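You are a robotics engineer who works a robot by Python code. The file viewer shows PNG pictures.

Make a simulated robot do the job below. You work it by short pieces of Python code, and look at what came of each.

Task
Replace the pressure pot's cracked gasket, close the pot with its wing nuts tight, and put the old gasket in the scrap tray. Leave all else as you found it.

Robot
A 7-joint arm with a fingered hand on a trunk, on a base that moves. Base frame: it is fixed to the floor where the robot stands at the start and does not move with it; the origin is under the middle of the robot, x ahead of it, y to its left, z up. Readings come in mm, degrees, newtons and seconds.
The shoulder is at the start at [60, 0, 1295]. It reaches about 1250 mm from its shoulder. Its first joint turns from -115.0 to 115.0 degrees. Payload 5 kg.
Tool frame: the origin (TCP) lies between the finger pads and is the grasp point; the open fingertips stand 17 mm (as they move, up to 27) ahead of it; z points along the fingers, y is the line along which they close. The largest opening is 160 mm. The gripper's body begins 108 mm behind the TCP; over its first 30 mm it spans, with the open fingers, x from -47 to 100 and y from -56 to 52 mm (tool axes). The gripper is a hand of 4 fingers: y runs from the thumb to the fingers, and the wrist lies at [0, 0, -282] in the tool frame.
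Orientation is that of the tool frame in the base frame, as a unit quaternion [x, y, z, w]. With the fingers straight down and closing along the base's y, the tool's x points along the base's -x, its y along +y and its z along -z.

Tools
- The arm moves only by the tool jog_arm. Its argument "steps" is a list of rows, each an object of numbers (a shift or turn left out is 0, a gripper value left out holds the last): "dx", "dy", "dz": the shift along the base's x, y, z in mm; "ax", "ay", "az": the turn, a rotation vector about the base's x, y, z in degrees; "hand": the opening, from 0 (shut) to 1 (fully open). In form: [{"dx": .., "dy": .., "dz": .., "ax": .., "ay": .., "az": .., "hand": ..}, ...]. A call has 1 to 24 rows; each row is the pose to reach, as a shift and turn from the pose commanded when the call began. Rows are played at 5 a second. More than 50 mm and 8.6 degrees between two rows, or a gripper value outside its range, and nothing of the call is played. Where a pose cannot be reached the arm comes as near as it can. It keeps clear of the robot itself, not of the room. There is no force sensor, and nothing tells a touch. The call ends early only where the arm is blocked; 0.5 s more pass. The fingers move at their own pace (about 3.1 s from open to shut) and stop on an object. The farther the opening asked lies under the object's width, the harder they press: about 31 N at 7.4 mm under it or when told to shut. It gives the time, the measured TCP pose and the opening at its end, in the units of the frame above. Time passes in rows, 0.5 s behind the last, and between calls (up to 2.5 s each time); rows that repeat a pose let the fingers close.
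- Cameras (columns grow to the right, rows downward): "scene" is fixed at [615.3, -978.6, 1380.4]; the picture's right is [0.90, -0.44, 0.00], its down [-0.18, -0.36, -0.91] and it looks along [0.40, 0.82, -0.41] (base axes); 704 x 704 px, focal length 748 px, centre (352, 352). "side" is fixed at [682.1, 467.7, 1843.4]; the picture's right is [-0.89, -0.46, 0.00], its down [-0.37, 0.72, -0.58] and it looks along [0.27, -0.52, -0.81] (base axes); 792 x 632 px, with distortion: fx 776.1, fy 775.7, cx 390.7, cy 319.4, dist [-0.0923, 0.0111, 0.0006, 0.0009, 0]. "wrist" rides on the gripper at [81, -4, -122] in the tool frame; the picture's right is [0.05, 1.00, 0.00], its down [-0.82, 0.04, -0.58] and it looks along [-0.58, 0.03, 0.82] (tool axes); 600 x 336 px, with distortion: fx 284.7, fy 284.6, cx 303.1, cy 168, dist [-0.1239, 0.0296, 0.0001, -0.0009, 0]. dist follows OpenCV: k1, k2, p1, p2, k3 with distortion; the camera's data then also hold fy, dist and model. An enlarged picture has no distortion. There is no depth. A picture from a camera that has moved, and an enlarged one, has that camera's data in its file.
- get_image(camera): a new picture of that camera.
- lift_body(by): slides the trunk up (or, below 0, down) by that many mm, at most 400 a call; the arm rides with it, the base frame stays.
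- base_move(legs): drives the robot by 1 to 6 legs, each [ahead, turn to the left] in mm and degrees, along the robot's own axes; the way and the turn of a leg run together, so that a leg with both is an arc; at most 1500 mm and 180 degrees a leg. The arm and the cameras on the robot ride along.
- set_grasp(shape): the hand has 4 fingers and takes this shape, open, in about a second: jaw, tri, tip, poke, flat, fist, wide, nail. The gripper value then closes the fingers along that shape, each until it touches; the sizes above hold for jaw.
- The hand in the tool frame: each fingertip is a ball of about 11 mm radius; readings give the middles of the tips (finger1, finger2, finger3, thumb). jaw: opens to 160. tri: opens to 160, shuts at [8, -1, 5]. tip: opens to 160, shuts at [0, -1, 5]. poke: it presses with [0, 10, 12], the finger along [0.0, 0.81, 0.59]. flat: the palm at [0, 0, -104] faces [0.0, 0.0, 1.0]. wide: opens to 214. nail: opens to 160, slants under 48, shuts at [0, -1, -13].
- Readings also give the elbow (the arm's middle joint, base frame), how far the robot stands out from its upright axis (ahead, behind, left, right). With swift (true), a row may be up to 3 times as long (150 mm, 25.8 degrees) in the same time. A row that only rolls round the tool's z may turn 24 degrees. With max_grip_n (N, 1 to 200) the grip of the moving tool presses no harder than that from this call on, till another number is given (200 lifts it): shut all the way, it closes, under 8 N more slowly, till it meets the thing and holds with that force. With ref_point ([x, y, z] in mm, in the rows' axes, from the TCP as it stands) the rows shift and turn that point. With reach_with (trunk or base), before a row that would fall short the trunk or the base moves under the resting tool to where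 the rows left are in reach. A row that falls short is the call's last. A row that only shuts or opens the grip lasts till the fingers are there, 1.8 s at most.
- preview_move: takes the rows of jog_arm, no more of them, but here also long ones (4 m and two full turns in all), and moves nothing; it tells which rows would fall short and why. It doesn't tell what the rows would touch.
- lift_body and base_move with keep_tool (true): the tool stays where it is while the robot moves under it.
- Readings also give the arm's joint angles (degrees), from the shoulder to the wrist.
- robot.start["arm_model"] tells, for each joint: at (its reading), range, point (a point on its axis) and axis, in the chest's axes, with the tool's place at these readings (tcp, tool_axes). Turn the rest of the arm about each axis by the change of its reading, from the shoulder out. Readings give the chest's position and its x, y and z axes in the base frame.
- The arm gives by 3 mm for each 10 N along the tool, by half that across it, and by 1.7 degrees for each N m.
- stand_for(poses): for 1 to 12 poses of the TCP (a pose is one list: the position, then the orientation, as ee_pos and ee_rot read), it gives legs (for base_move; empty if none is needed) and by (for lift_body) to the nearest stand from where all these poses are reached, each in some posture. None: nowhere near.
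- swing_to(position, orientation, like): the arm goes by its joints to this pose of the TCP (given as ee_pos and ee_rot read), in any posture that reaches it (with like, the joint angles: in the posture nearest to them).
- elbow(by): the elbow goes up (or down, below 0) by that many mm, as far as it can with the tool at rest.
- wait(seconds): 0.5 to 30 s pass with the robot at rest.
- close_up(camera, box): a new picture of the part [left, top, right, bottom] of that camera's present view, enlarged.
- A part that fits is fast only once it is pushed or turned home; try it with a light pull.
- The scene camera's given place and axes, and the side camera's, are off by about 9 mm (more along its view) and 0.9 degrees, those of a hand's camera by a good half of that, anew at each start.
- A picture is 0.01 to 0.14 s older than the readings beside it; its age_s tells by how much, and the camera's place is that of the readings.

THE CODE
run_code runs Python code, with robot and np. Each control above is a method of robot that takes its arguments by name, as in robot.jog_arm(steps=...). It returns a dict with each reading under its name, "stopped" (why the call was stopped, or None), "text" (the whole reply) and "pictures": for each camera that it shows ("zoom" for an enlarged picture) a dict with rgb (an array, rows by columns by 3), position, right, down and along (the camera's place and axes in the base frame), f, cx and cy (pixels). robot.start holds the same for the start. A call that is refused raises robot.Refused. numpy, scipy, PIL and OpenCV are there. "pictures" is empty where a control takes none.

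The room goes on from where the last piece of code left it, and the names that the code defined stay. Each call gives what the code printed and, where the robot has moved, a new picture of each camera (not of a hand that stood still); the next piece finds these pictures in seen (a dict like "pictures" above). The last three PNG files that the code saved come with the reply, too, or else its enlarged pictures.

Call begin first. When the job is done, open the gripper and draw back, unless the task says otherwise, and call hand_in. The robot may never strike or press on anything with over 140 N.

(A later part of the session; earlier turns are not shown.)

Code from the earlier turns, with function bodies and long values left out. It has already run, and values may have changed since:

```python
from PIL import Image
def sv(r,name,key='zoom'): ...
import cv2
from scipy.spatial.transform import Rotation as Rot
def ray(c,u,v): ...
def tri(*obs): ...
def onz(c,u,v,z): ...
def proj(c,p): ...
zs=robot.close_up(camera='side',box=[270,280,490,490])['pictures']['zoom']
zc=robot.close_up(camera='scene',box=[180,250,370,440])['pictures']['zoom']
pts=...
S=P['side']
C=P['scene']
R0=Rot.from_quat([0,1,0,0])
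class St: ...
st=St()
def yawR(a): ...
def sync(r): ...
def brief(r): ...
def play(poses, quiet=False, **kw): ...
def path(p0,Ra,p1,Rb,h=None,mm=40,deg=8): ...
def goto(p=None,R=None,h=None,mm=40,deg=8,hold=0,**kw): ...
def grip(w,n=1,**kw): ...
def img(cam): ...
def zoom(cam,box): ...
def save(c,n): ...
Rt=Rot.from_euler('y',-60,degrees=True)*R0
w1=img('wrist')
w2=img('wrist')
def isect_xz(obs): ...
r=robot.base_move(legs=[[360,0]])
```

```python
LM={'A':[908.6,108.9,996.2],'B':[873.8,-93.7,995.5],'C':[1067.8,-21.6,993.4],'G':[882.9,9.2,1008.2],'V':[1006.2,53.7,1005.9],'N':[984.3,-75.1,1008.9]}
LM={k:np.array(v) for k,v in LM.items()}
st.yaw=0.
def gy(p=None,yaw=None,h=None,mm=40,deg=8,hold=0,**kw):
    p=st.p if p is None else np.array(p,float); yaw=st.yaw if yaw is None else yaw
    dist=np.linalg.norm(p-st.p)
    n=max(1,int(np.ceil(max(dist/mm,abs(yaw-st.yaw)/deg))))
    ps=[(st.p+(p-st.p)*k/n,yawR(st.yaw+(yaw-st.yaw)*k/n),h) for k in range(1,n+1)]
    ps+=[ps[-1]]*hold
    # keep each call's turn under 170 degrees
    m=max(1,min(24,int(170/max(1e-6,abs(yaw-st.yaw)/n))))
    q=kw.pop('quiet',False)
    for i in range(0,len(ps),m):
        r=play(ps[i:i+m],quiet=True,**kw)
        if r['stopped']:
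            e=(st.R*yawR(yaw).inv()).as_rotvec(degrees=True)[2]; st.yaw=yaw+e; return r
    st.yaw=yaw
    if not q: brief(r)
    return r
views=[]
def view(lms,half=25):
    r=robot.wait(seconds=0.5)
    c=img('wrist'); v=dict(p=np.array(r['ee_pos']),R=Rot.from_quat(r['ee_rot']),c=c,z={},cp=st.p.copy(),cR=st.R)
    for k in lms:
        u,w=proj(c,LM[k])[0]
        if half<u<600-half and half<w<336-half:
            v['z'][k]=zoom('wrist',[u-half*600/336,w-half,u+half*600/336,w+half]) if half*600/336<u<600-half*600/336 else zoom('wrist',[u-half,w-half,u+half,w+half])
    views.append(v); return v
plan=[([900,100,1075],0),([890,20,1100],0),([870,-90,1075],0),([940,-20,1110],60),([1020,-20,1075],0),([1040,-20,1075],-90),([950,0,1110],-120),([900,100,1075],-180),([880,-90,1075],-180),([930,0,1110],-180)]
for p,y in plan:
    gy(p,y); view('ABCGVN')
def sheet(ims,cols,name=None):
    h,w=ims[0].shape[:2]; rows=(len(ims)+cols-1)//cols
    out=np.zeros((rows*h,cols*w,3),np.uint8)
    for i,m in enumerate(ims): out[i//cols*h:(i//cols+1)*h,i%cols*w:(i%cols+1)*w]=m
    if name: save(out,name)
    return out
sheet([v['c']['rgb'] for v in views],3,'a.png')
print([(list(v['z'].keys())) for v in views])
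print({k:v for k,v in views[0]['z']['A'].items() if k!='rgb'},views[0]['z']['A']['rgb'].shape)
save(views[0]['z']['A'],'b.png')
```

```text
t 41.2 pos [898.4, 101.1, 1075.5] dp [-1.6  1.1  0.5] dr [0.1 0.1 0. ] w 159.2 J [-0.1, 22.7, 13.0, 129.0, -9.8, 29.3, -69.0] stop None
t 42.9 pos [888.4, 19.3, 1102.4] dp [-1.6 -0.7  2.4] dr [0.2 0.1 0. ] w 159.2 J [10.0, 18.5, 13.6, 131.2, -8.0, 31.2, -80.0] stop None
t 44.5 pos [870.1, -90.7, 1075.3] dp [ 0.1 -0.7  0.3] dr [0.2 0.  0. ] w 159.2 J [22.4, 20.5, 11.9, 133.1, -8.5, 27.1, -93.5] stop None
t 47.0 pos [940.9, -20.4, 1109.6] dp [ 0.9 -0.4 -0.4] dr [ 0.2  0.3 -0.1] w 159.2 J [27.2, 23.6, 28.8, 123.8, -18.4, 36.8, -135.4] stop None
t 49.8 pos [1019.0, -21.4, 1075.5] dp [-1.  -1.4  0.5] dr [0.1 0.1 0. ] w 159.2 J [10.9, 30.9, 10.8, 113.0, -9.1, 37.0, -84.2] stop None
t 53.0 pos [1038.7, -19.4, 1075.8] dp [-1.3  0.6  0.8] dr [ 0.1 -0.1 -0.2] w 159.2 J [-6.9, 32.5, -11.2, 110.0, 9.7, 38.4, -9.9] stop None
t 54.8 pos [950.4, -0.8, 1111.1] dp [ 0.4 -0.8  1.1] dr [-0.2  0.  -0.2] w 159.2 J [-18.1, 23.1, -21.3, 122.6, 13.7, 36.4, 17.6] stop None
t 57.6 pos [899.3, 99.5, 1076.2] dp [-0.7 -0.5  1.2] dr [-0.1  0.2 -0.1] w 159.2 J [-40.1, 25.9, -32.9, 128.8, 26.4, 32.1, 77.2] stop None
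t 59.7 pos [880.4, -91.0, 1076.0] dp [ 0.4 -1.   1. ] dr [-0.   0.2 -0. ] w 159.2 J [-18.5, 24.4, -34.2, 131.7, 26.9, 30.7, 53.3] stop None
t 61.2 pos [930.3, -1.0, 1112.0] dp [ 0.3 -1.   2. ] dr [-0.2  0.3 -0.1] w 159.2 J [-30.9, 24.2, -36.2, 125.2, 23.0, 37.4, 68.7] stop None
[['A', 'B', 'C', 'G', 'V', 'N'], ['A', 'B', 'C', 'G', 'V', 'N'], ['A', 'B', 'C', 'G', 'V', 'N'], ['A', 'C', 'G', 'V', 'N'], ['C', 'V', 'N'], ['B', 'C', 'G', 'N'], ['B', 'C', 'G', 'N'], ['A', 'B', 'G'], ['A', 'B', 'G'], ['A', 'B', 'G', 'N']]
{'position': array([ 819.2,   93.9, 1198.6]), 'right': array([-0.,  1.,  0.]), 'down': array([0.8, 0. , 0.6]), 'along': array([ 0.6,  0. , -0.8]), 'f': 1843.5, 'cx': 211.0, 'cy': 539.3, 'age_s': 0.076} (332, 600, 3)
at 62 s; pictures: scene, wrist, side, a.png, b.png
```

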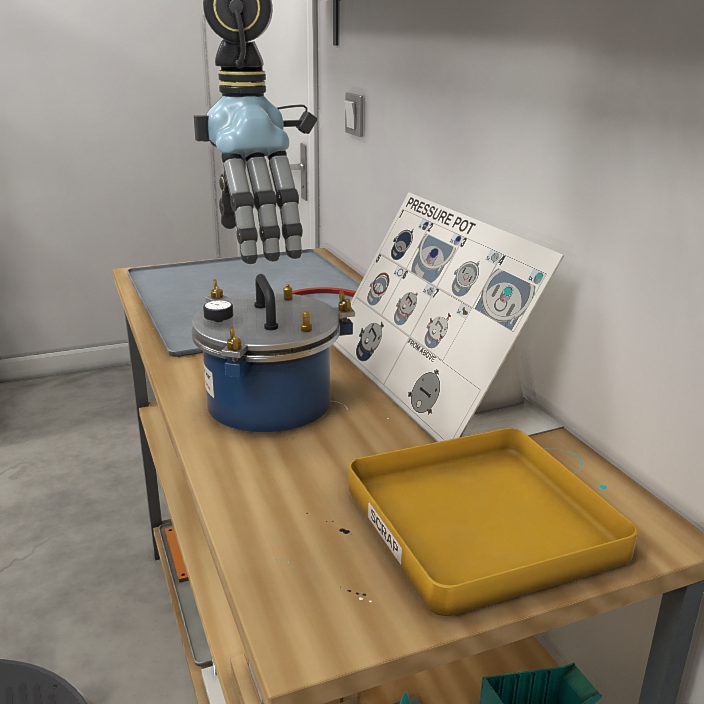

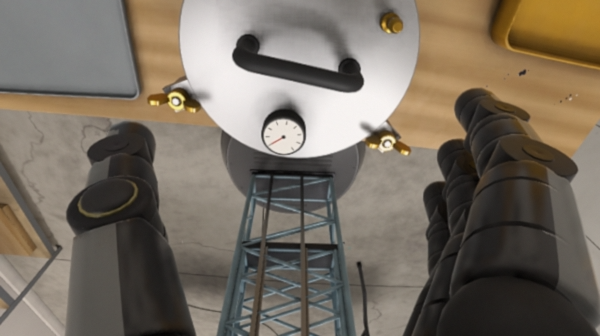

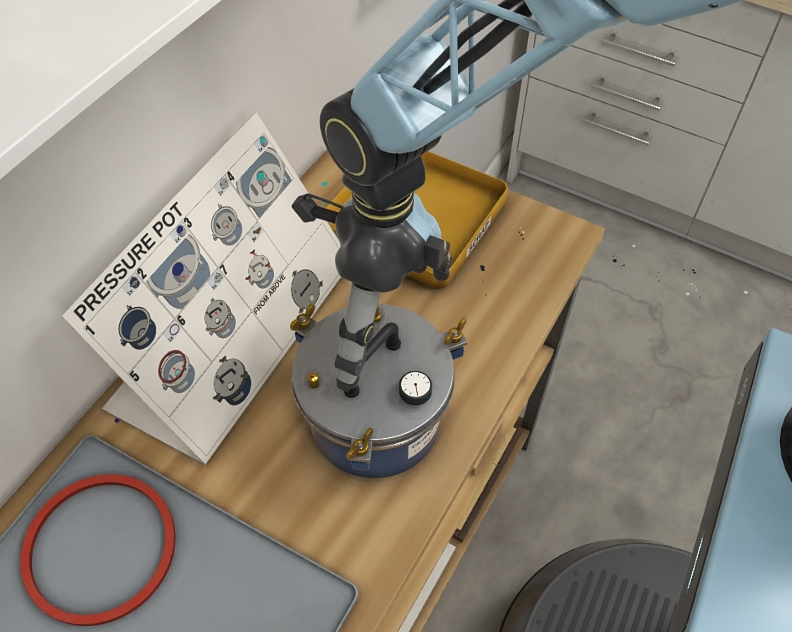

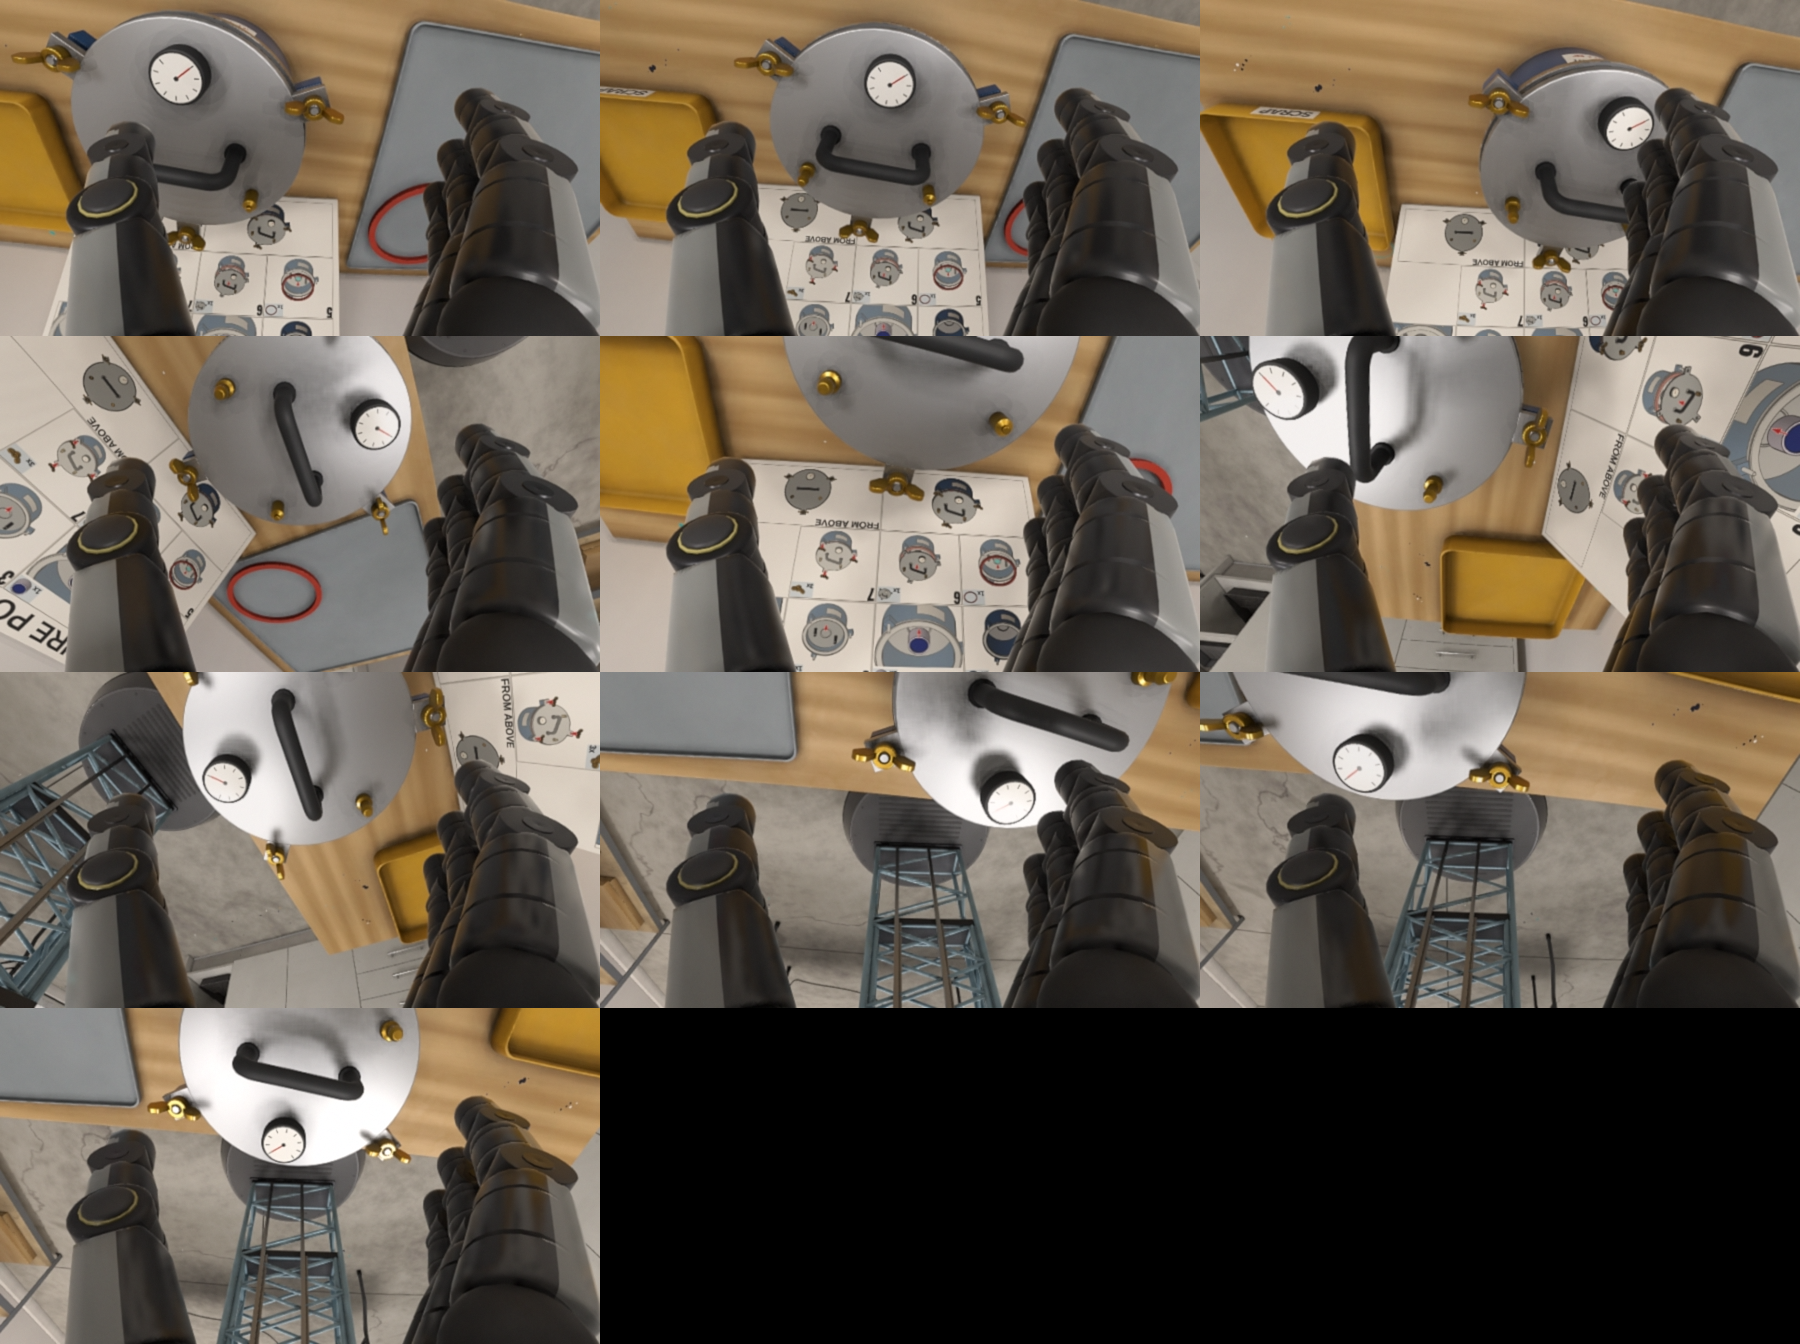

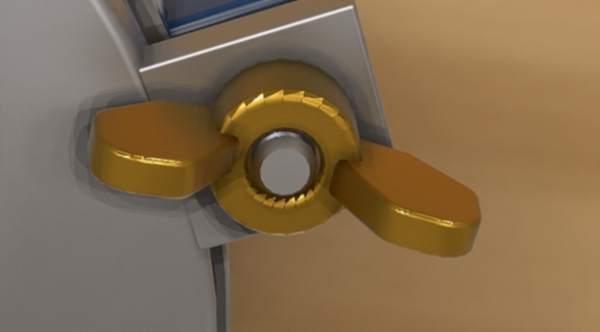

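```python
tiles=[];meta=[]
for i,v in enumerate(views):
    for k in 'ABCG':
        if k in v['z']:
            z=v['z'][k]; u,w=proj(z,LM[k])[0]; u0=int(round(u))-100; w0=int(round(w))-100
            im=cv2.copyMakeBorder(z['rgb'],200,200,200,200,cv2.BORDER_CONSTANT)[w0+200:w0+400,u0+200:u0+400].copy()
            cv2.putText(im,f'{len(tiles)}:{i}{k}',(2,14),0,0.5,(0,255,0),1)
            cv2.rectangle(im,(0,0),(199,199),(255,255,255),1)
            tiles.append(im);meta.append((i,k,u0,w0))
print(len(tiles))
sheet(tiles[:16],4,'a.png');sheet(tiles[16:],4,'b.png');
```

```text
31
at 62 s; pictures: a.png, b.png
```

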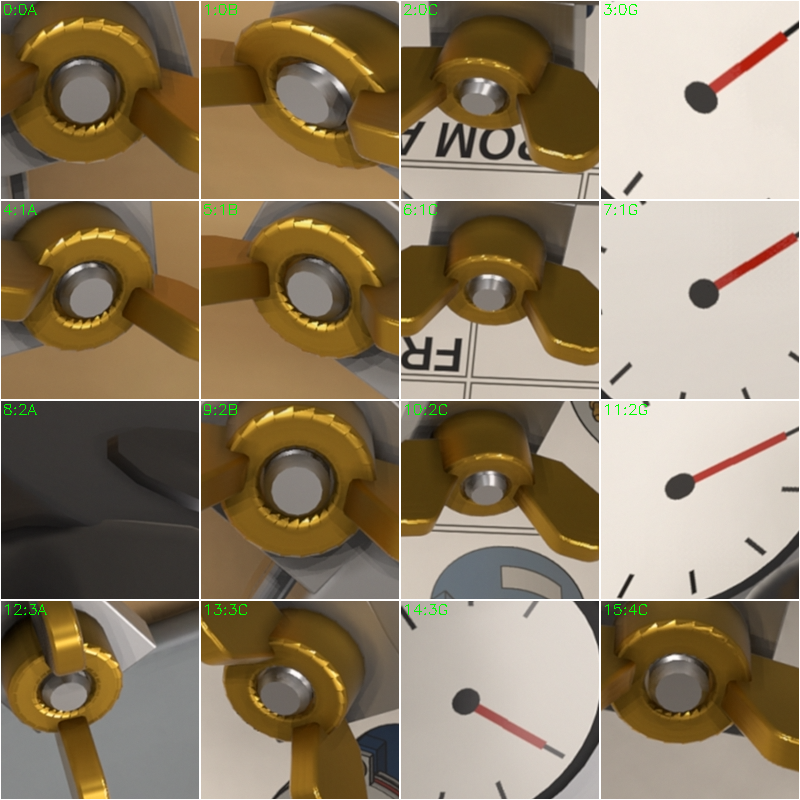

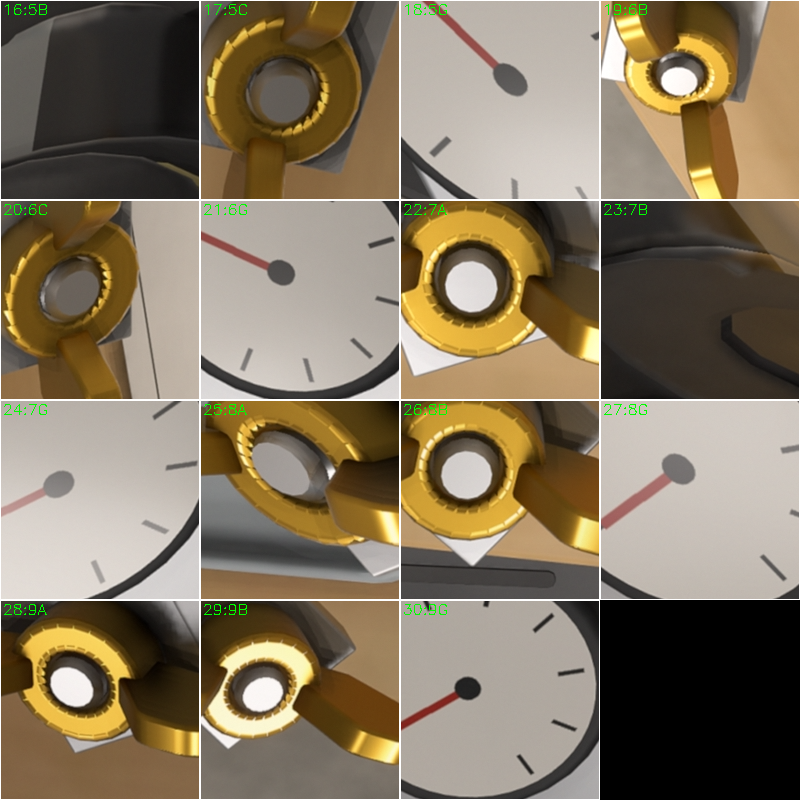

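```python
from scipy.optimize import least_squares
picks={0:(84,98),1:(303,100),2:(478,103),3:(701,97),4:(91,297),5:(309,294),6:(489,299),7:(704,293),9:(296,490),10:(486,494),11:(680,486),12:(69,697),13:(279,697),14:(466,701),15:(678,690),
17:(282,96),18:(510,79),19:(679,80),20:(74,292),21:(281,272),22:(471,286),24:(59,484),25:(281,469),26:(466,475),27:(678,469),28:(72,687),29:(263,694),30:(468,688)}
obs=[]
for t,(x,y) in picks.items():
    i,k,u0,w0=meta[t]; obs.append((i,k,u0+x%200,w0+y%200))
def camR(c): return np.stack([c['right'],c['down'],c['along']],1)
def adj(c,x):
    # correction in the camera's own frame: shift x[:3] mm, turn x[3:] degrees
    M=camR(c); M2=M@Rot.from_rotvec(x[3:6],degrees=True).as_matrix(); d=dict(c)
    d['position']=np.array(c['position'])+M@x[:3]; d['right'],d['down'],d['along']=M2[:,0],M2[:,1],M2[:,2]; return d
names='ABCG'
def res(x,show=False):
    out=[]; nv=len(views)
    for i,k,u,w in obs:
        c=adj(views[i]['z'][k],x[:6]); c=adj(c,x[18+6*i:24+6*i]); j=names.index(k); L=x[6+3*j:9+3*j]
        e=(proj(c,L)[0]-[u,w]); out+=list(e/1.5)
        if show: print(i,k,e)
    out+=list(x[:3]/4)+list(x[3:6]/0.5)
    for i in range(nv): out+=list(x[18+6*i:21+6*i]/0.4)+list(x[21+6*i:24+6*i]/0.1)
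    return np.array(out)
x0=np.concatenate([np.zeros(6)]+[LM[k] for k in names]+[np.zeros(6*len(views))])
s=least_squares(res,x0); res(s.x,True)
np.set_printoptions(precision=2)
print(s.x[:6],s.x[6:18].reshape(4,3),s.cost); print(s.x[18:].reshape(-1,6))
cov=np.linalg.inv(s.jac.T@s.jac); print(np.sqrt(np.diag(cov))[:18])
for v in views: print(v['R'].inv().apply(v['c']['position']-v['p']), v['p']-v['cp'])
```

```text
0 A [0.3 0.6]
0 B [-0.3 -0.6]
0 C [0.9 0. ]
0 G [-0.  -0.3]
1 A [-0.4 -0.3]
1 B [0.9 0.7]
1 C [ 0.3 -0.4]
1 G [-1.7 -0.1]
2 B [-0.1  0.1]
2 C [-0.2  0.4]
2 G [ 0.  -0.2]
3 A [0.3 0.1]
3 C [-0.1 -0.2]
3 G [0.4 0.2]
4 C [0.3 0.3]
5 C [0.4 0.2]
5 G [-0.7 -0.4]
6 B [ 0.3 -0.2]
6 C [-0.4  0.9]
6 G [ 0.4 -0.3]
7 A [-0.6 -0.6]
7 G [ 0.4 -0. ]
8 A [-0.2  0.4]
8 B [0.5 0.7]
8 G [-0.3 -0.2]
9 A [1.2 0.5]
9 B [-0.1 -0.4]
9 G [-0.7 -0.9]
[1.01 1.48 0.71 0.4  0.35 0.06] [[ 909.67  110.5   992.16]
 [ 874.3   -92.    992.1 ]
 [1067.75  -21.53  991.42]
 [ 883.61   10.8  1003.76]] 16.050771277641317
[[ 0.39 -0.18 -0.15  0.07  0.09  0.05]
 [-0.59  0.01  0.41 -0.   -0.09 -0.1 ]
 [-0.12  0.14 -0.05 -0.06 -0.03  0.  ]
 [ 0.28  0.06 -0.09 -0.01  0.08  0.03]
 [ 0.16  0.14  0.01 -0.04  0.04  0.  ]
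 [-0.17 -0.09 -0.44  0.05 -0.1   0.02]
 [ 0.15  0.21  0.36 -0.08  0.02  0.05]
 [-0.19 -0.42 -0.23  0.11 -0.04 -0.02]
 [-0.02  0.52 -0.07 -0.11 -0.02 -0.04]
 [ 0.13 -0.37  0.25  0.09  0.07 -0.01]]
[0.41 2.35 3.28 0.13 0.1  0.11 0.32 0.34 4.05 0.3  0.31 4.06 0.43 0.37 4.1  0.22 0.22 4.04]
[  79.65   -6.75 -122.85] [-1.4  0.9  0.6]
[  80.44   -3.46 -121.35] [-1.5 -0.7  2.5]
[  81.35   -4.15 -123.15] [ 0.  -1.3 -0.4]
[  82.25   -5.18 -122.68] [ 0.8 -0.5 -0.3]
[  80.56   -4.39 -122.85] [-0.8 -1.3  0.4]
[  79.6   -1.6 -122.5] [-1.4  0.3  0.9]
[  82.17   -3.37 -122.44] [ 0.1 -0.6  1.2]
[  81.31   -3.22 -121.63] [-0.6 -0.5  1.1]
[  82.41   -3.62 -121.44] [ 0.4 -1.   1. ]
[  81.8    -3.32 -122.63] [ 0.1 -0.9  1.9]
at 62 s; pictures: none, as the robot has not moved
```

```python
for j,k in enumerate(names): LM[k]=s.x[6+3*j:9+3*j].copy()
WC=s.x[:6].copy()
gy([900,0,1130],-90,h=0.6)
n0=len(views)
def tilt(axis,a,yaw): return Rot.from_euler(axis,a,degrees=True)*yawR(yaw)
goto([890,60,1085],tilt('x',35,-90)); view('ABCG')
goto([890,20,1120],yawR(-90))
goto([885,-10,1085],tilt('x',-30,-90)); view('ABCG')
goto([890,20,1120],yawR(-90))
gy([880,0,1110],0)
goto([850,0,1075],tilt('y',25,0)); view('ABCG')
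goto([860,0,1110],yawR(0))
goto([850,20,1085],tilt('y',-20,0)); view('ABCG')
goto([800,100,1130],yawR(0))
tiles2=[];meta2=[]
for i in range(n0,len(views)):
    v=views[i]
    for k in 'ABCG':
        if k in v['z']:
            z=v['z'][k]; u,w=proj(adj(z,WC),LM[k])[0]; u0=int(round(u))-100; w0=int(round(w))-100
            im=cv2.copyMakeBorder(z['rgb'],200,200,200,200,cv2.BORDER_CONSTANT)[w0+200:w0+400,u0+200:u0+400].copy()
            cv2.putText(im,f'{len(tiles2)}:{i}{k}',(2,14),0,0.5,(0,255,0),1)
            cv2.rectangle(im,(0,0),(199,199),(255,255,255),1)
            tiles2.append(im);meta2.append((i,k,u0,w0))
sheet(tiles2,4,'a.png')
sheet([v['c']['rgb'] for v in views[n0:]],2,'b.png');
```

```text
t 64.6 pos [901.3, -1.4, 1131.7] dp [ 1.3 -1.4  1.7] dr [-0.16 -0.16 -0.16] w 95.3 J [-14.1, 16.2, -15.9, 129.0, 7.4, 35.4, -6.9] stop None
t 66.2 pos [890.5, 59.8, 1085.0] dp [ 0.5 -0.2  0. ] dr [-0.1  -0.18  0.03] w 95.3 J [13.6, 26.1, 1.3, 130.7, 51.8, 44.6, -57.0] stop None
t 68.1 pos [889.9, 19.9, 1121.1] dp [-0.1 -0.1  1.1] dr [-0.08 -0.08 -0.16] w 95.3 J [-17.1, 16.4, -16.5, 130.6, 8.3, 33.8, -5.3] stop None
t 69.4 pos [886.4, -10.5, 1086.6] dp [ 1.4 -0.5  1.6] dr [ 0.08 -0.16 -0.29] w 95.3 J [-38.3, 27.1, -26.2, 130.2, -29.9, 36.7, 40.2] stop None
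t 71.2 pos [890.6, 19.7, 1121.6] dp [ 0.6 -0.3  1.6] dr [-0.08 -0.24  0.16] w 95.3 J [-13.7, 16.2, -12.7, 130.6, 6.2, 33.4, -3.7] stop None
t 74.1 pos [880.1, -1.0, 1110.8] dp [ 0.1 -1.   0.8] dr [0.23 0.   0.  ] w 95.3 J [5.2, 16.3, 5.3, 132.4, -2.6, 31.3, -87.6] stop None
t 75.6 pos [849.4, -0.3, 1074.7] dp [-0.6 -0.3 -0.3] dr [ 0.   -0.18  0.  ] w 95.3 J [4.7, 29.3, 5.3, 121.1, -2.8, 54.6, -87.2] stop None
t 77.3 pos [860.2, -0.2, 1109.3] dp [ 0.2 -0.2 -0.7] dr [-0.23 -0.   -0.11] w 95.3 J [5.4, 14.8, 5.8, 134.9, -3.3, 30.4, -86.7] stop None
t 78.5 pos [853.2, 17.3, 1090.1] dp [ 3.2 -2.7  5.1] dr [ 0.06  3.79 -0.34] w 95.3 J [-2.4, 12.1, 0.1, 146.7, -9.4, 5.1, -78.0] stop None
t 80.0 pos [805.3, 95.7, 1135.6] dp [ 5.3 -4.3  5.6] dr [-0.34  3.55 -0.23] w 95.3 J [-6.2, 9.7, 7.8, 137.5, -1.2, 36.4, -74.9] stop None
at 80 s; pictures: scene, wrist, side, a.png, b.png
```

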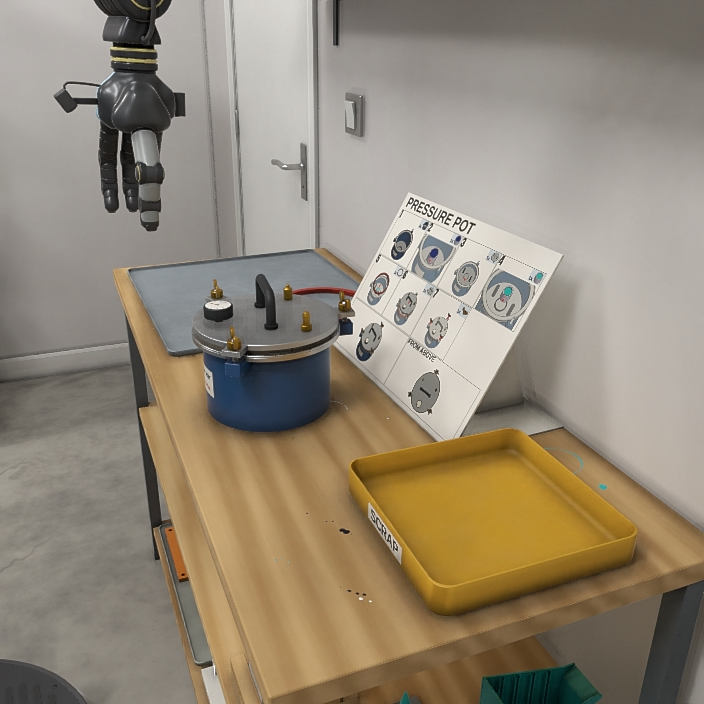

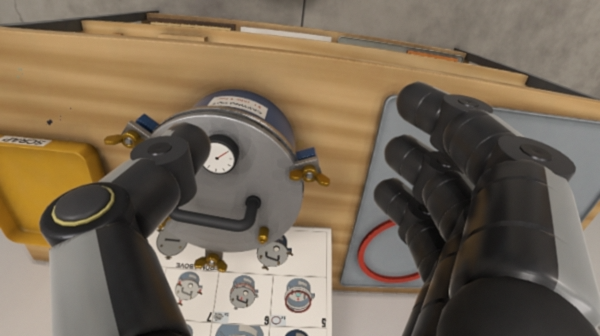

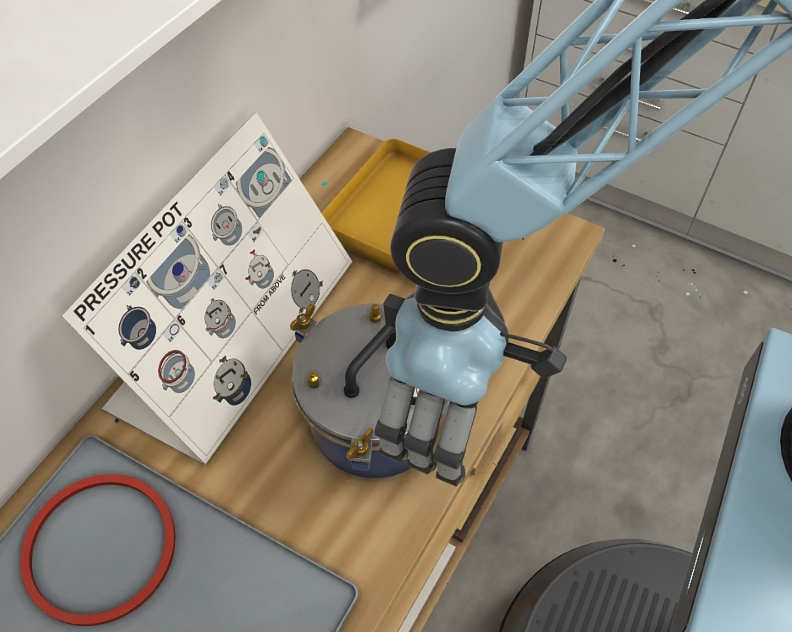

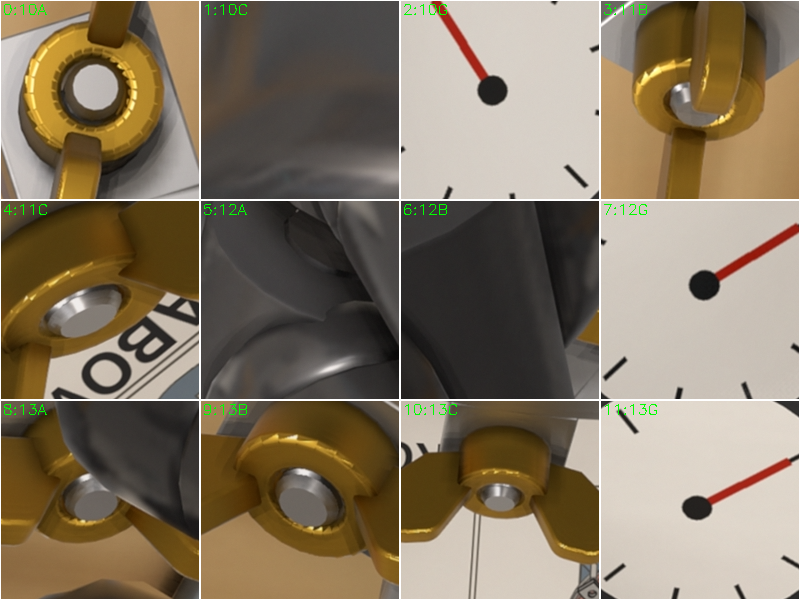

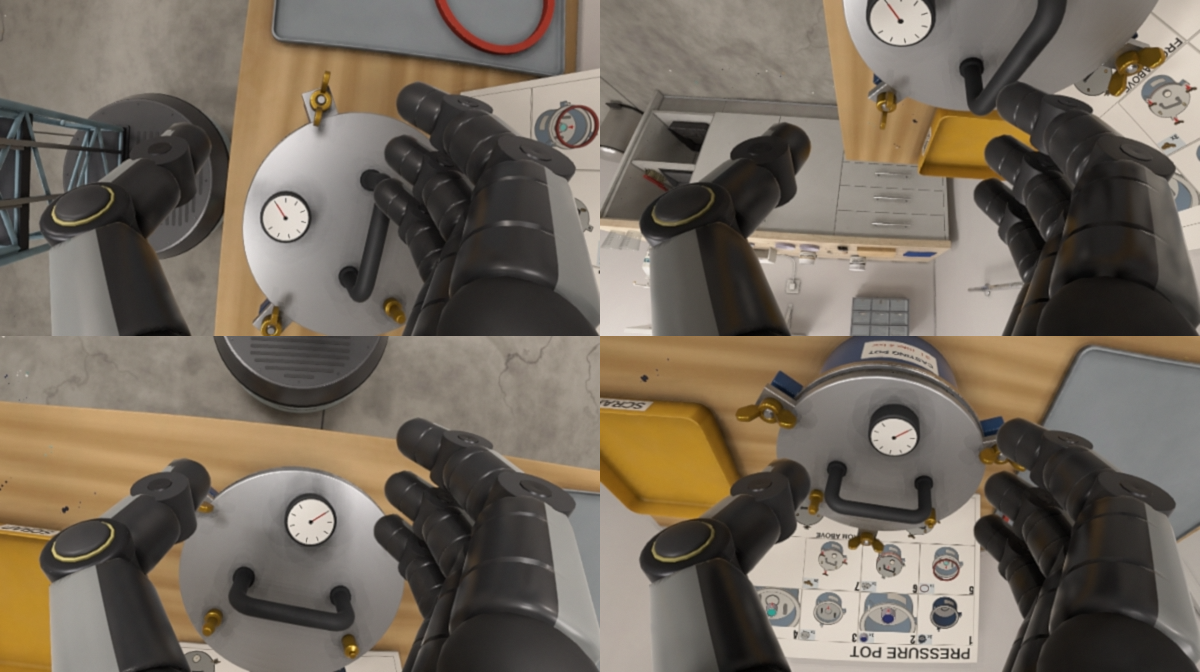

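```python
sync(st.r); st.yaw=0
goto([860,100,1130],yawR(0))
p2={0:(92,87),2:(492,90),4:(85,319),7:(704,285),8:(88,505),9:(304,505),10:(498,503),11:(697,507)}
for t,(x,y) in p2.items():
    i,k,u0,w0=meta2[t]; obs.append((i,k,u0+x%200,w0+y%200))
x0=np.concatenate([WC]+[LM[k] for k in names]+[np.zeros(6*len(views))])
s=least_squares(res,x0)
print(s.x[:6],s.x[6:18].reshape(4,3),s.cost); print(s.x[18:].reshape(-1,6)[-4:])
cov=np.linalg.inv(s.jac.T@s.jac); print(np.sqrt(np.diag(cov))[:18])
for j,k in enumerate(names): LM[k]=s.x[6+3*j:9+3*j].copy()
WC=s.x[:6].copy()
ims=[]
for k in 'ABC':
    u,w=proj(C,LM[k])[0]; z=zoom('scene',[u-30,w-30,u+30,w+30]); ims.append(z)
zC=ims
print(ims[0]['rgb'].shape,ims[0]['f'])
sheet([z['rgb'] for z in ims],3,'a.png');
```

```text
t 80.9 pos [858.2, 99.7, 1129.2] dp [-1.8 -0.3 -0.8] dr [ 0.11  0.46 -0.11] w 95.3 J [-6.0, 13.7, 7.2, 132.8, -2.8, 34.0, -74.4] stop None
[ 0.69  3.89 -2.51  0.45  0.46  0.03] [[ 909.56  110.33  996.08]
 [ 874.4   -92.05  995.91]
 [1067.7   -21.38  995.39]
 [ 883.61   10.71 1007.74]] 27.3671140130633
[[ 0.44 -0.3   0.21  0.07  0.12  0.04]
 [ 0.02 -0.14 -0.07  0.04  0.02 -0.03]
 [-0.26  0.13 -0.   -0.03 -0.06  0.  ]
 [ 0.06  0.37 -0.72  0.01  0.06 -0.02]]
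[0.37 0.63 0.61 0.11 0.09 0.09 0.27 0.31 0.79 0.26 0.28 0.79 0.42 0.33 0.83 0.19 0.18 0.76]
(704, 704, 3) 8770.3
at 81 s; pictures: scene, wrist, side
```

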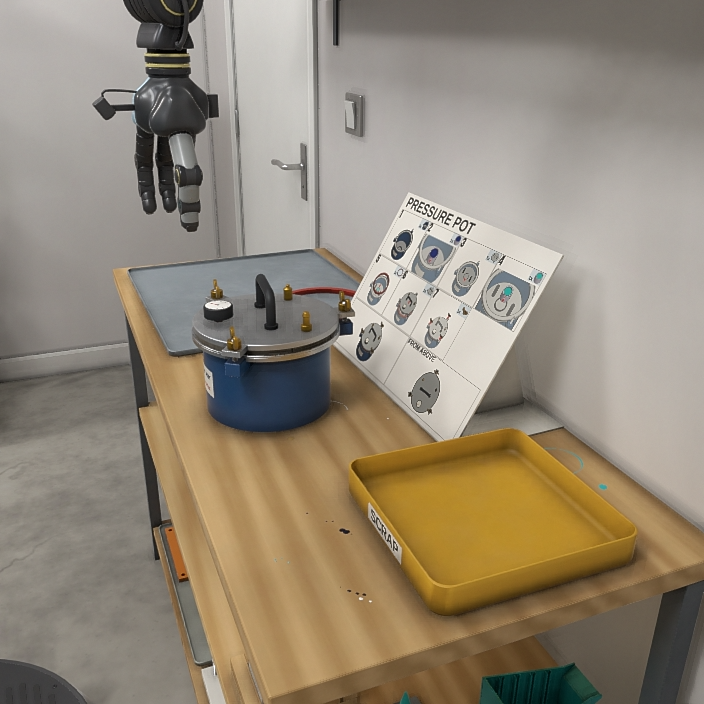

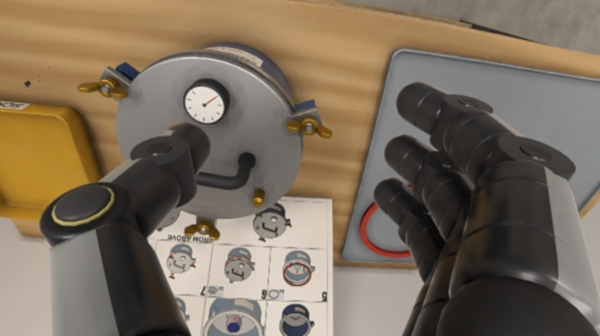

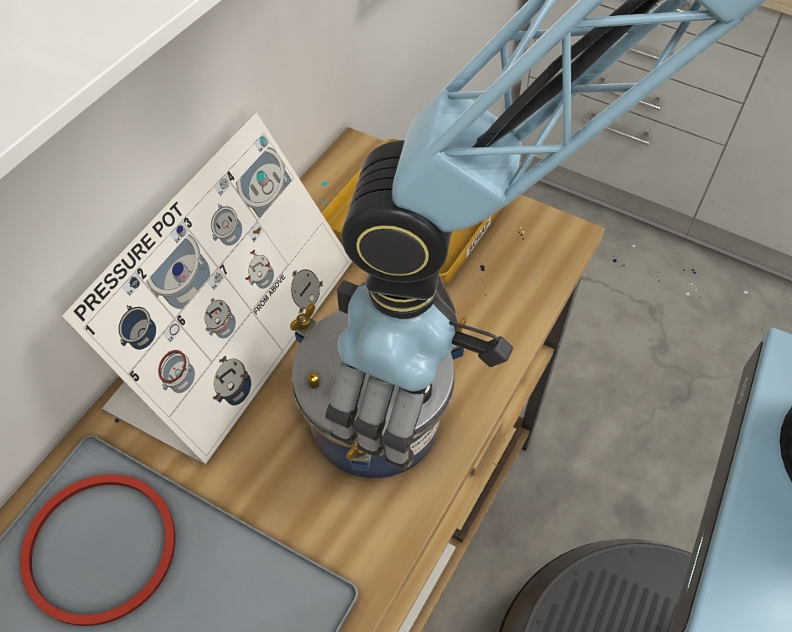

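View /workdir/runs/start0/a.png

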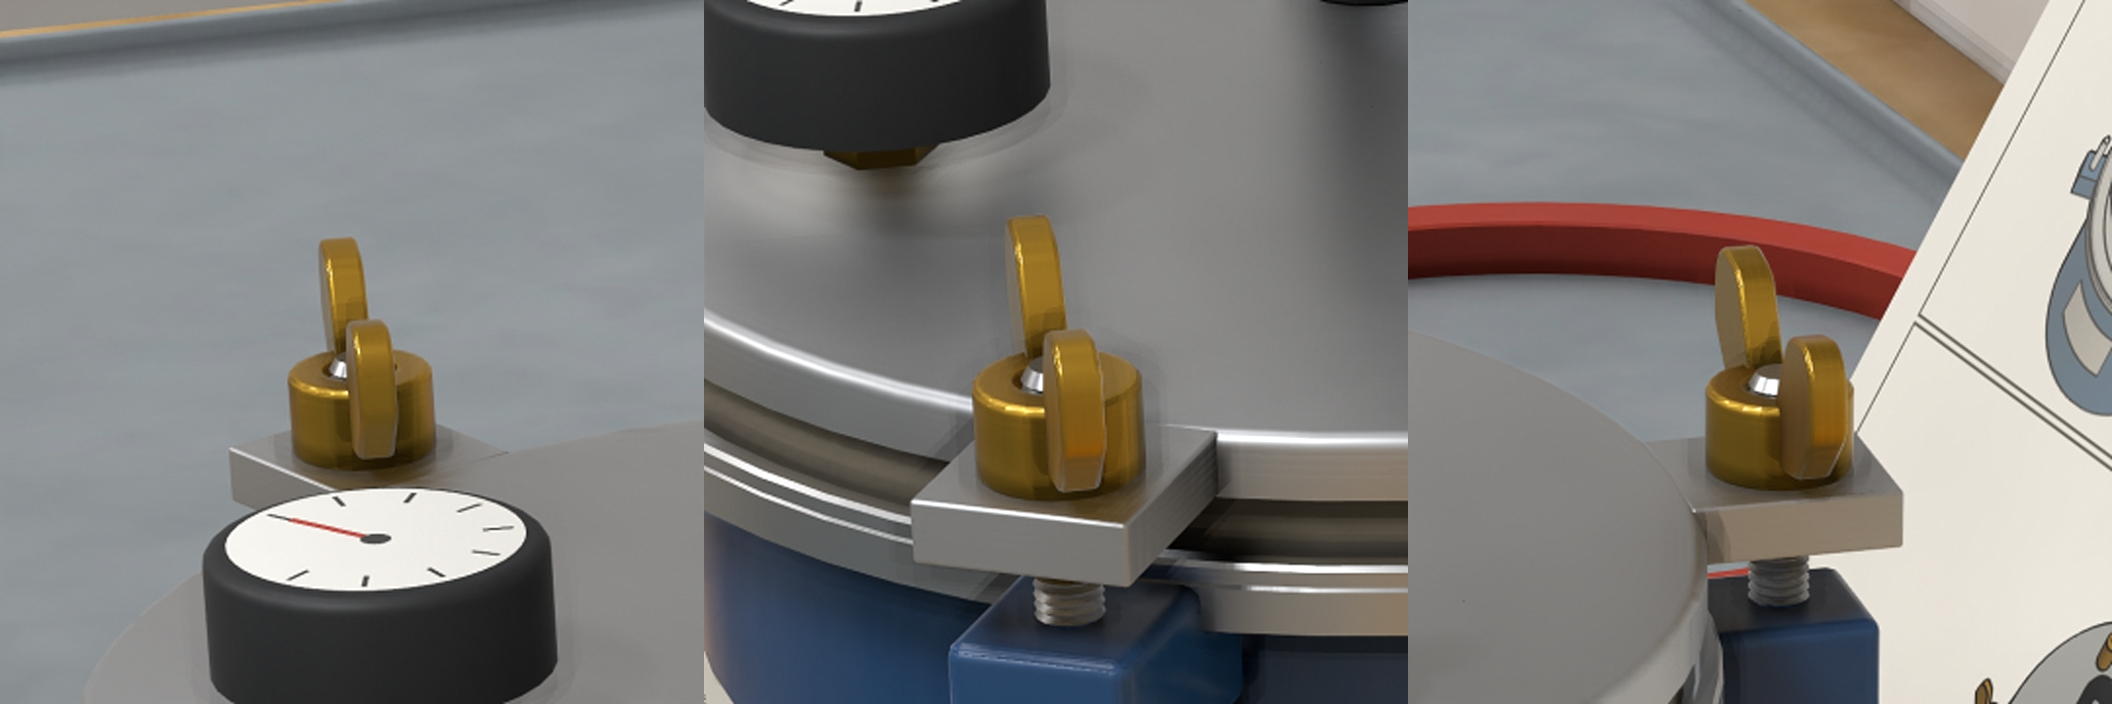

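```python
# fixed camera corrections from landmarks + common far points
obsC=[(zC[0],'A',361,366),(zC[1],'B',1057-704,374),(zC[2],'C',1778-1408,376),(zC[0],'G',376,539)]
obsS=[(zs,'A',337,495),(zs,'B',621,158),(zs,'C',165,117),(zs,'G',503,313)]
def fitcam(ob):
    def f(x):
        o=[]
        for c,k,u,w in ob:
            d=np.linalg.norm(LM[k]-c['position']); o+=list((proj(adj(c,x),LM[k])[0]-[u,w])*d/c['f']/0.4)
        return np.array(o+list(x[:3]/6)+list(x[3:]/0.5))
    s=least_squares(f,np.zeros(6)); print(s.x,f(s.x)[:-6]*0.4); return s.x
CC=fitcam(obsC); SC=fitcam(obsS)
def cal(c,cam): return adj(c,{'wrist':WC,'scene':CC,'side':SC}[cam])
def Z(cam,p,half=30,asp=None):
    c=cal(img(cam),cam); u,w=proj(c,p)[0]; H,W=c['rgb'].shape[:2]; hw=half*W/H
    u=min(max(u,hw),W-hw); w=min(max(w,half),H-half)
    return cal(zoom(cam,[u-hw,w-half,u+hw,w+half]),cam)
zs_=cal(zs,'side');zc_=cal(zc,'scene')
for k,(a,b) in pts.items(): print(k,*tri((zs_,*a),(zc_,*b)))
# nut B geometry from the scene zoom
z=cal(zC[1],'scene'); B=LM['B']
def onvert(c,u,v,P):
    o,d=ray(c,u,v); t=((P[:2]-o[:2])@d[:2])/(d[:2]@d[:2]); return o+d*t
print('hub top L/R',onvert(z,973-704,380,B),onvert(z,1141-704,380,B))
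print('hub bottom L/R',onvert(z,976-704,468,B),onvert(z,1145-704,468,B))
# wing outline: views of nut C at view 13 and A at view 0
vz=cal(views[13]['z']['C'],'wrist'); vz2=cal(views[4]['z']['C'],'wrist'); vz3=cal(views[0]['z']['A'],'wrist');vz4=cal(views[2]['z']['B'],'wrist')
sheet([vz['rgb'][:330],vz2['rgb'][:330],vz3['rgb'][:330],vz4['rgb'][:330]],2,'a.png');
```

```text
[ 3.75 -0.67  5.44  0.11 -0.21 -0.4 ] [-0.16 -0.38  0.1  -0.43 -0.07  0.02  0.15  0.8 ]
[-0.38  2.24 -1.73  0.12 -0.    0.62] [ 0.06 -0.16  0.04 -0.13 -0.01 -0.14 -0.09  0.44]
nutA(+y) [909.41 110.54 996.94] [0.1, 0.1]
nutB(front -y) [874.33 -92.21 995.97] [0.2, 0.2]
nutC(back) [1067.53  -20.95  995.95] [0.2, 0.2]
gauge [ 883.54   10.79 1008.74] [0.0, 0.0]
valve [1006.44   54.72 1007.69] [0.2, 0.2]
nipple [ 984.33  -74.27 1010.54] [0.2, 0.2]
foot+y [957.72  43.3  988.02] [0.6, 0.6]
foot-y [942.87 -45.4  988.15] [0.2, 0.2]
hub top L/R [865.31 -89.54 995.36] [883.17 -94.66 994.14]
hub bottom L/R [864.99 -89.46 984.64] [883.03 -94.62 983.36]
at 81 s; pictures: a.png
```

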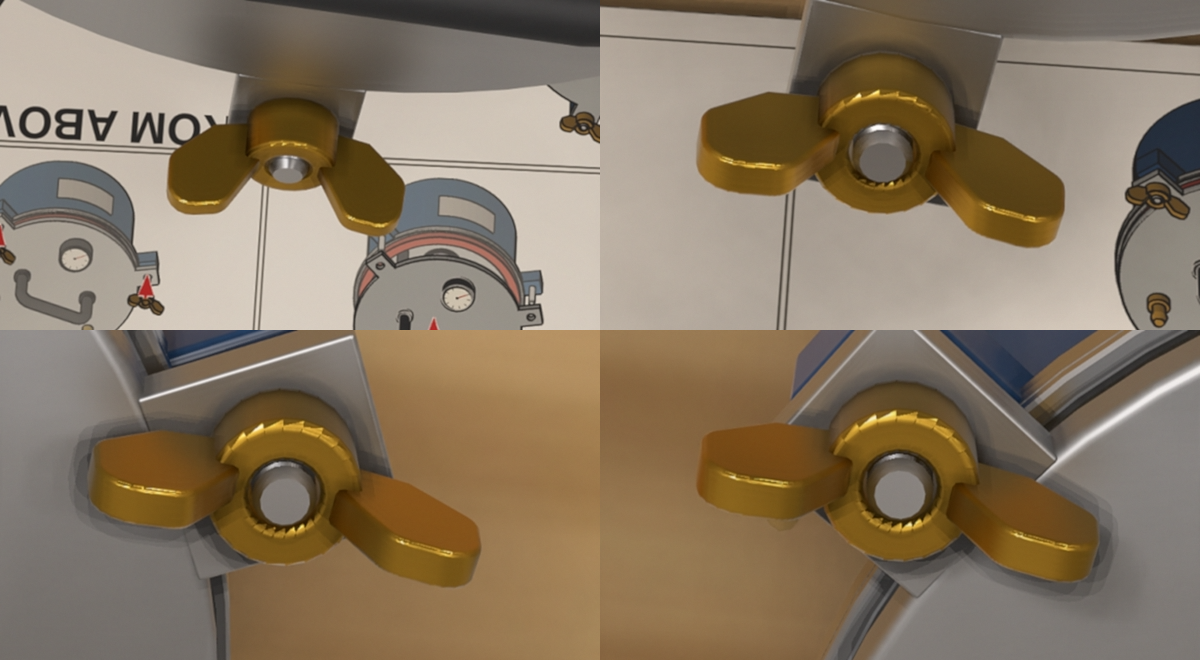

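```python
def onplane(c,u,v,P,n):
    o,d=ray(c,u,v); return o+d*((P-o)@n)/(d@n)
a=np.radians(80.5); e=np.array([np.cos(a),np.sin(a),0]); n=np.array([-np.sin(a),np.cos(a),0])
for (u,v) in [(246,126),(210,125),(182,139),(170,155),(169,186),(181,203),(213,205),(248,164),(336,139),(372,146),(397,166),(404,183),(399,211),(385,224),(352,217),(324,173)]:
    p=onplane(vz,u,v,LM['C']+n*2.7,n)-LM['C']; print((u,v),round(p@e,1),round(p[2]+LM['C'][2],1))
for nm,c,uv in [('A',vz3,[(92,485-330),(476,560-330)]),('B',vz4,[(98,478-330),(495,555-330)]),('C',vz2,[(99,170),(460,222)])]:
    q=[onz(c,*x,1005) for x in uv]; d=q[1]-q[0]; print(nm,q,np.degrees(np.arctan2(d[1],d[0])),np.linalg.norm(d))
ctr=(LM['A']+LM['B']+LM['C'])/3; print(ctr,[ (np.linalg.norm((LM[k]-ctr)[:2]),np.degrees(np.arctan2(*(LM[k]-ctr)[1::-1]))) for k in 'ABC'])
print('handle top',onvert(zc_,300,89,np.array([956.5,36,0])), 'dia',np.linalg.norm(onvert(zc_,319,240,np.array([942.9,-45.4,0]))-onvert(zc_,356,240,np.array([942.9,-45.4,0]))))
print('pot bottom', onvert(zc_,101,578,ctr),onvert(zc_,558,567,ctr))
print('lid L/R', onvert(zc_,46,262,ctr),onvert(zc_,587,245,ctr))
```

```text
(246, 126) -9.4 986.6
(210, 125) -16.6 987.4
(182, 139) -21.7 991.4
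(170, 155) -23.5 995.4
(169, 186) -22.8 1002.4
(181, 203) -20.1 1005.8
(213, 205) -13.9 1005.5
(248, 164) -8.1 995.3
(336, 139) 9.0 987.1
(372, 146) 16.4 987.7
(397, 166) 21.8 991.7
(404, 183) 23.5 995.4
(399, 211) 22.8 1002.0
(385, 224) 20.1 1005.3
(352, 217) 13.5 1004.6
(324, 173) 7.2 995.3
A [array([ 905.51,   87.1 , 1005.  ]), array([ 912.59,  132.19, 1005.  ])] 81.0736554241689 45.643159369152265
B [array([ 869.47, -114.41, 1005.  ]), array([ 876.44,  -69.04, 1005.  ])] 81.27115874430778 45.90113422089121
C [array([1064.07,  -44.42, 1005.  ]), array([1069.36,    0.81, 1005.  ])] 83.32800870024354 45.5420173478728
[950.55  -1.03 995.79] [(np.float64(118.66753561897285), np.float64(110.20907435995507)), (np.float64(118.67209017807028), np.float64(-129.91904643480802)), (np.float64(118.8995481919896), np.float64(-9.85308654006011))]
handle top [ 957.99   35.5  1037.36] dia 13.893690781391514
pot bottom [858.49  20.91 846.45] [1035.98  -38.89  840.45]
lid L/R [847.64  22.34 986.18] [1046.82  -45.1   984.51]
at 81 s; pictures: none, as the robot has not moved
```

```python
import time
LOG=[]
def brief(r):
    R=Rot.from_quat(r['ee_rot']); e=(R*st.R.inv()).as_rotvec(degrees=True); dp=np.array(r['ee_pos'])-st.p
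    LOG.append(np.r_[dp,e])
    print('t',r['time'],'cmd',st.p,'dp',dp,'dr',e,'w',r['gripper_width'],'J7',r['joint angles'][6],'tips',r['fingertips'], 'SHORT '+r['text'] if 'short' in r['text'] else '')
gy([850,-60,1100],75,h=19/160.)
grip(19)
z=Z('scene',st.p+[0,0,60],90); 
im=z['rgb'].copy()
for yy in range(-80,81,20):
    for zz in range(-120,21,20):
        u,w=proj(z,st.p+st.R.apply([0,yy,zz]))[0]; cv2.circle(im,(int(u),int(w)),2,(255,0,0) if (yy,zz)!=(0,0) else (0,255,0),-1)
save(im,'a.png')
for k in range(6): gy(st.p+[0,0,3*(-1)**k])
print(np.mean(LOG[-8:],0))
```

```text
t 83.6 cmd [ 850.  -60. 1100.] dp [-1.8 -0.4 -0.9] dr [-0.12  0.34  0.3 ] w 18.6 J7 -163.9 tips [[30.6, 20.2, 7.0], [0.2, 20.4, 6.6], [-29.4, 19.5, 6.3], [-0.1, -22.0, 4.2]] 
t 83.9 cmd [ 850.  -60. 1100.] dp [-1.6  0.  -0.4] dr [-0.28  0.36  0.3 ] w 18.6 J7 -163.8 tips [[30.6, 20.2, 7.0], [0.2, 20.4, 6.6], [-29.4, 19.5, 6.3], [-0.1, -22.0, 4.2]] 
t 84.4 cmd [ 850.  -60. 1103.] dp [-1.3 -0.3  0.8] dr [-0.3   0.2   0.21] w 18.6 J7 -164.0 tips [[30.6, 20.2, 7.0], [0.2, 20.4, 6.6], [-29.4, 19.5, 6.3], [-0.1, -22.0, 4.2]] 
t 85.0 cmd [ 850.  -60. 1100.] dp [-1.1  1.1 -2.2] dr [-0.28  0.36  0.21] w 18.6 J7 -163.7 tips [[30.6, 20.2, 7.0], [0.2, 20.4, 6.6], [-29.4, 19.5, 6.3], [-0.1, -22.0, 4.2]] 
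t 85.5 cmd [ 850.  -60. 1103.] dp [-1.6  1.  -1.9] dr [-0.3   0.2   0.21] w 18.6 J7 -164.0 tips [[30.6, 20.2, 7.0], [0.2, 20.4, 6.6], [-29.4, 19.5, 6.3], [-0.1, -22.0, 4.2]] 
t 86.0 cmd [ 850.  -60. 1100.] dp [-2.   0.6  0.1] dr [-0.28  0.36  0.21] w 18.6 J7 -163.7 tips [[30.6, 20.2, 7.0], [0.2, 20.4, 6.6], [-29.4, 19.5, 6.3], [-0.1, -22.0, 4.2]] 
t 86.6 cmd [ 850.  -60. 1103.] dp [-1.9  0.3 -0.1] dr [-0.3   0.2   0.21] w 18.6 J7 -164.0 tips [[30.6, 20.2, 7.0], [0.2, 20.4, 6.6], [-29.4, 19.5, 6.3], [-0.1, -22.0, 4.2]] 
t 87.1 cmd [ 850.  -60. 1100.] dp [-0.8 -0.3 -1.8] dr [-0.28  0.36  0.21] w 18.6 J7 -163.7 tips [[30.6, 20.2, 7.0], [0.2, 20.4, 6.6], [-29.4, 19.5, 6.3], [-0.1, -22.0, 4.2]] 
[-1.51  0.25 -0.8  -0.27  0.3   0.23]
at 87 s; pictures: scene, wrist, side, a.png
```

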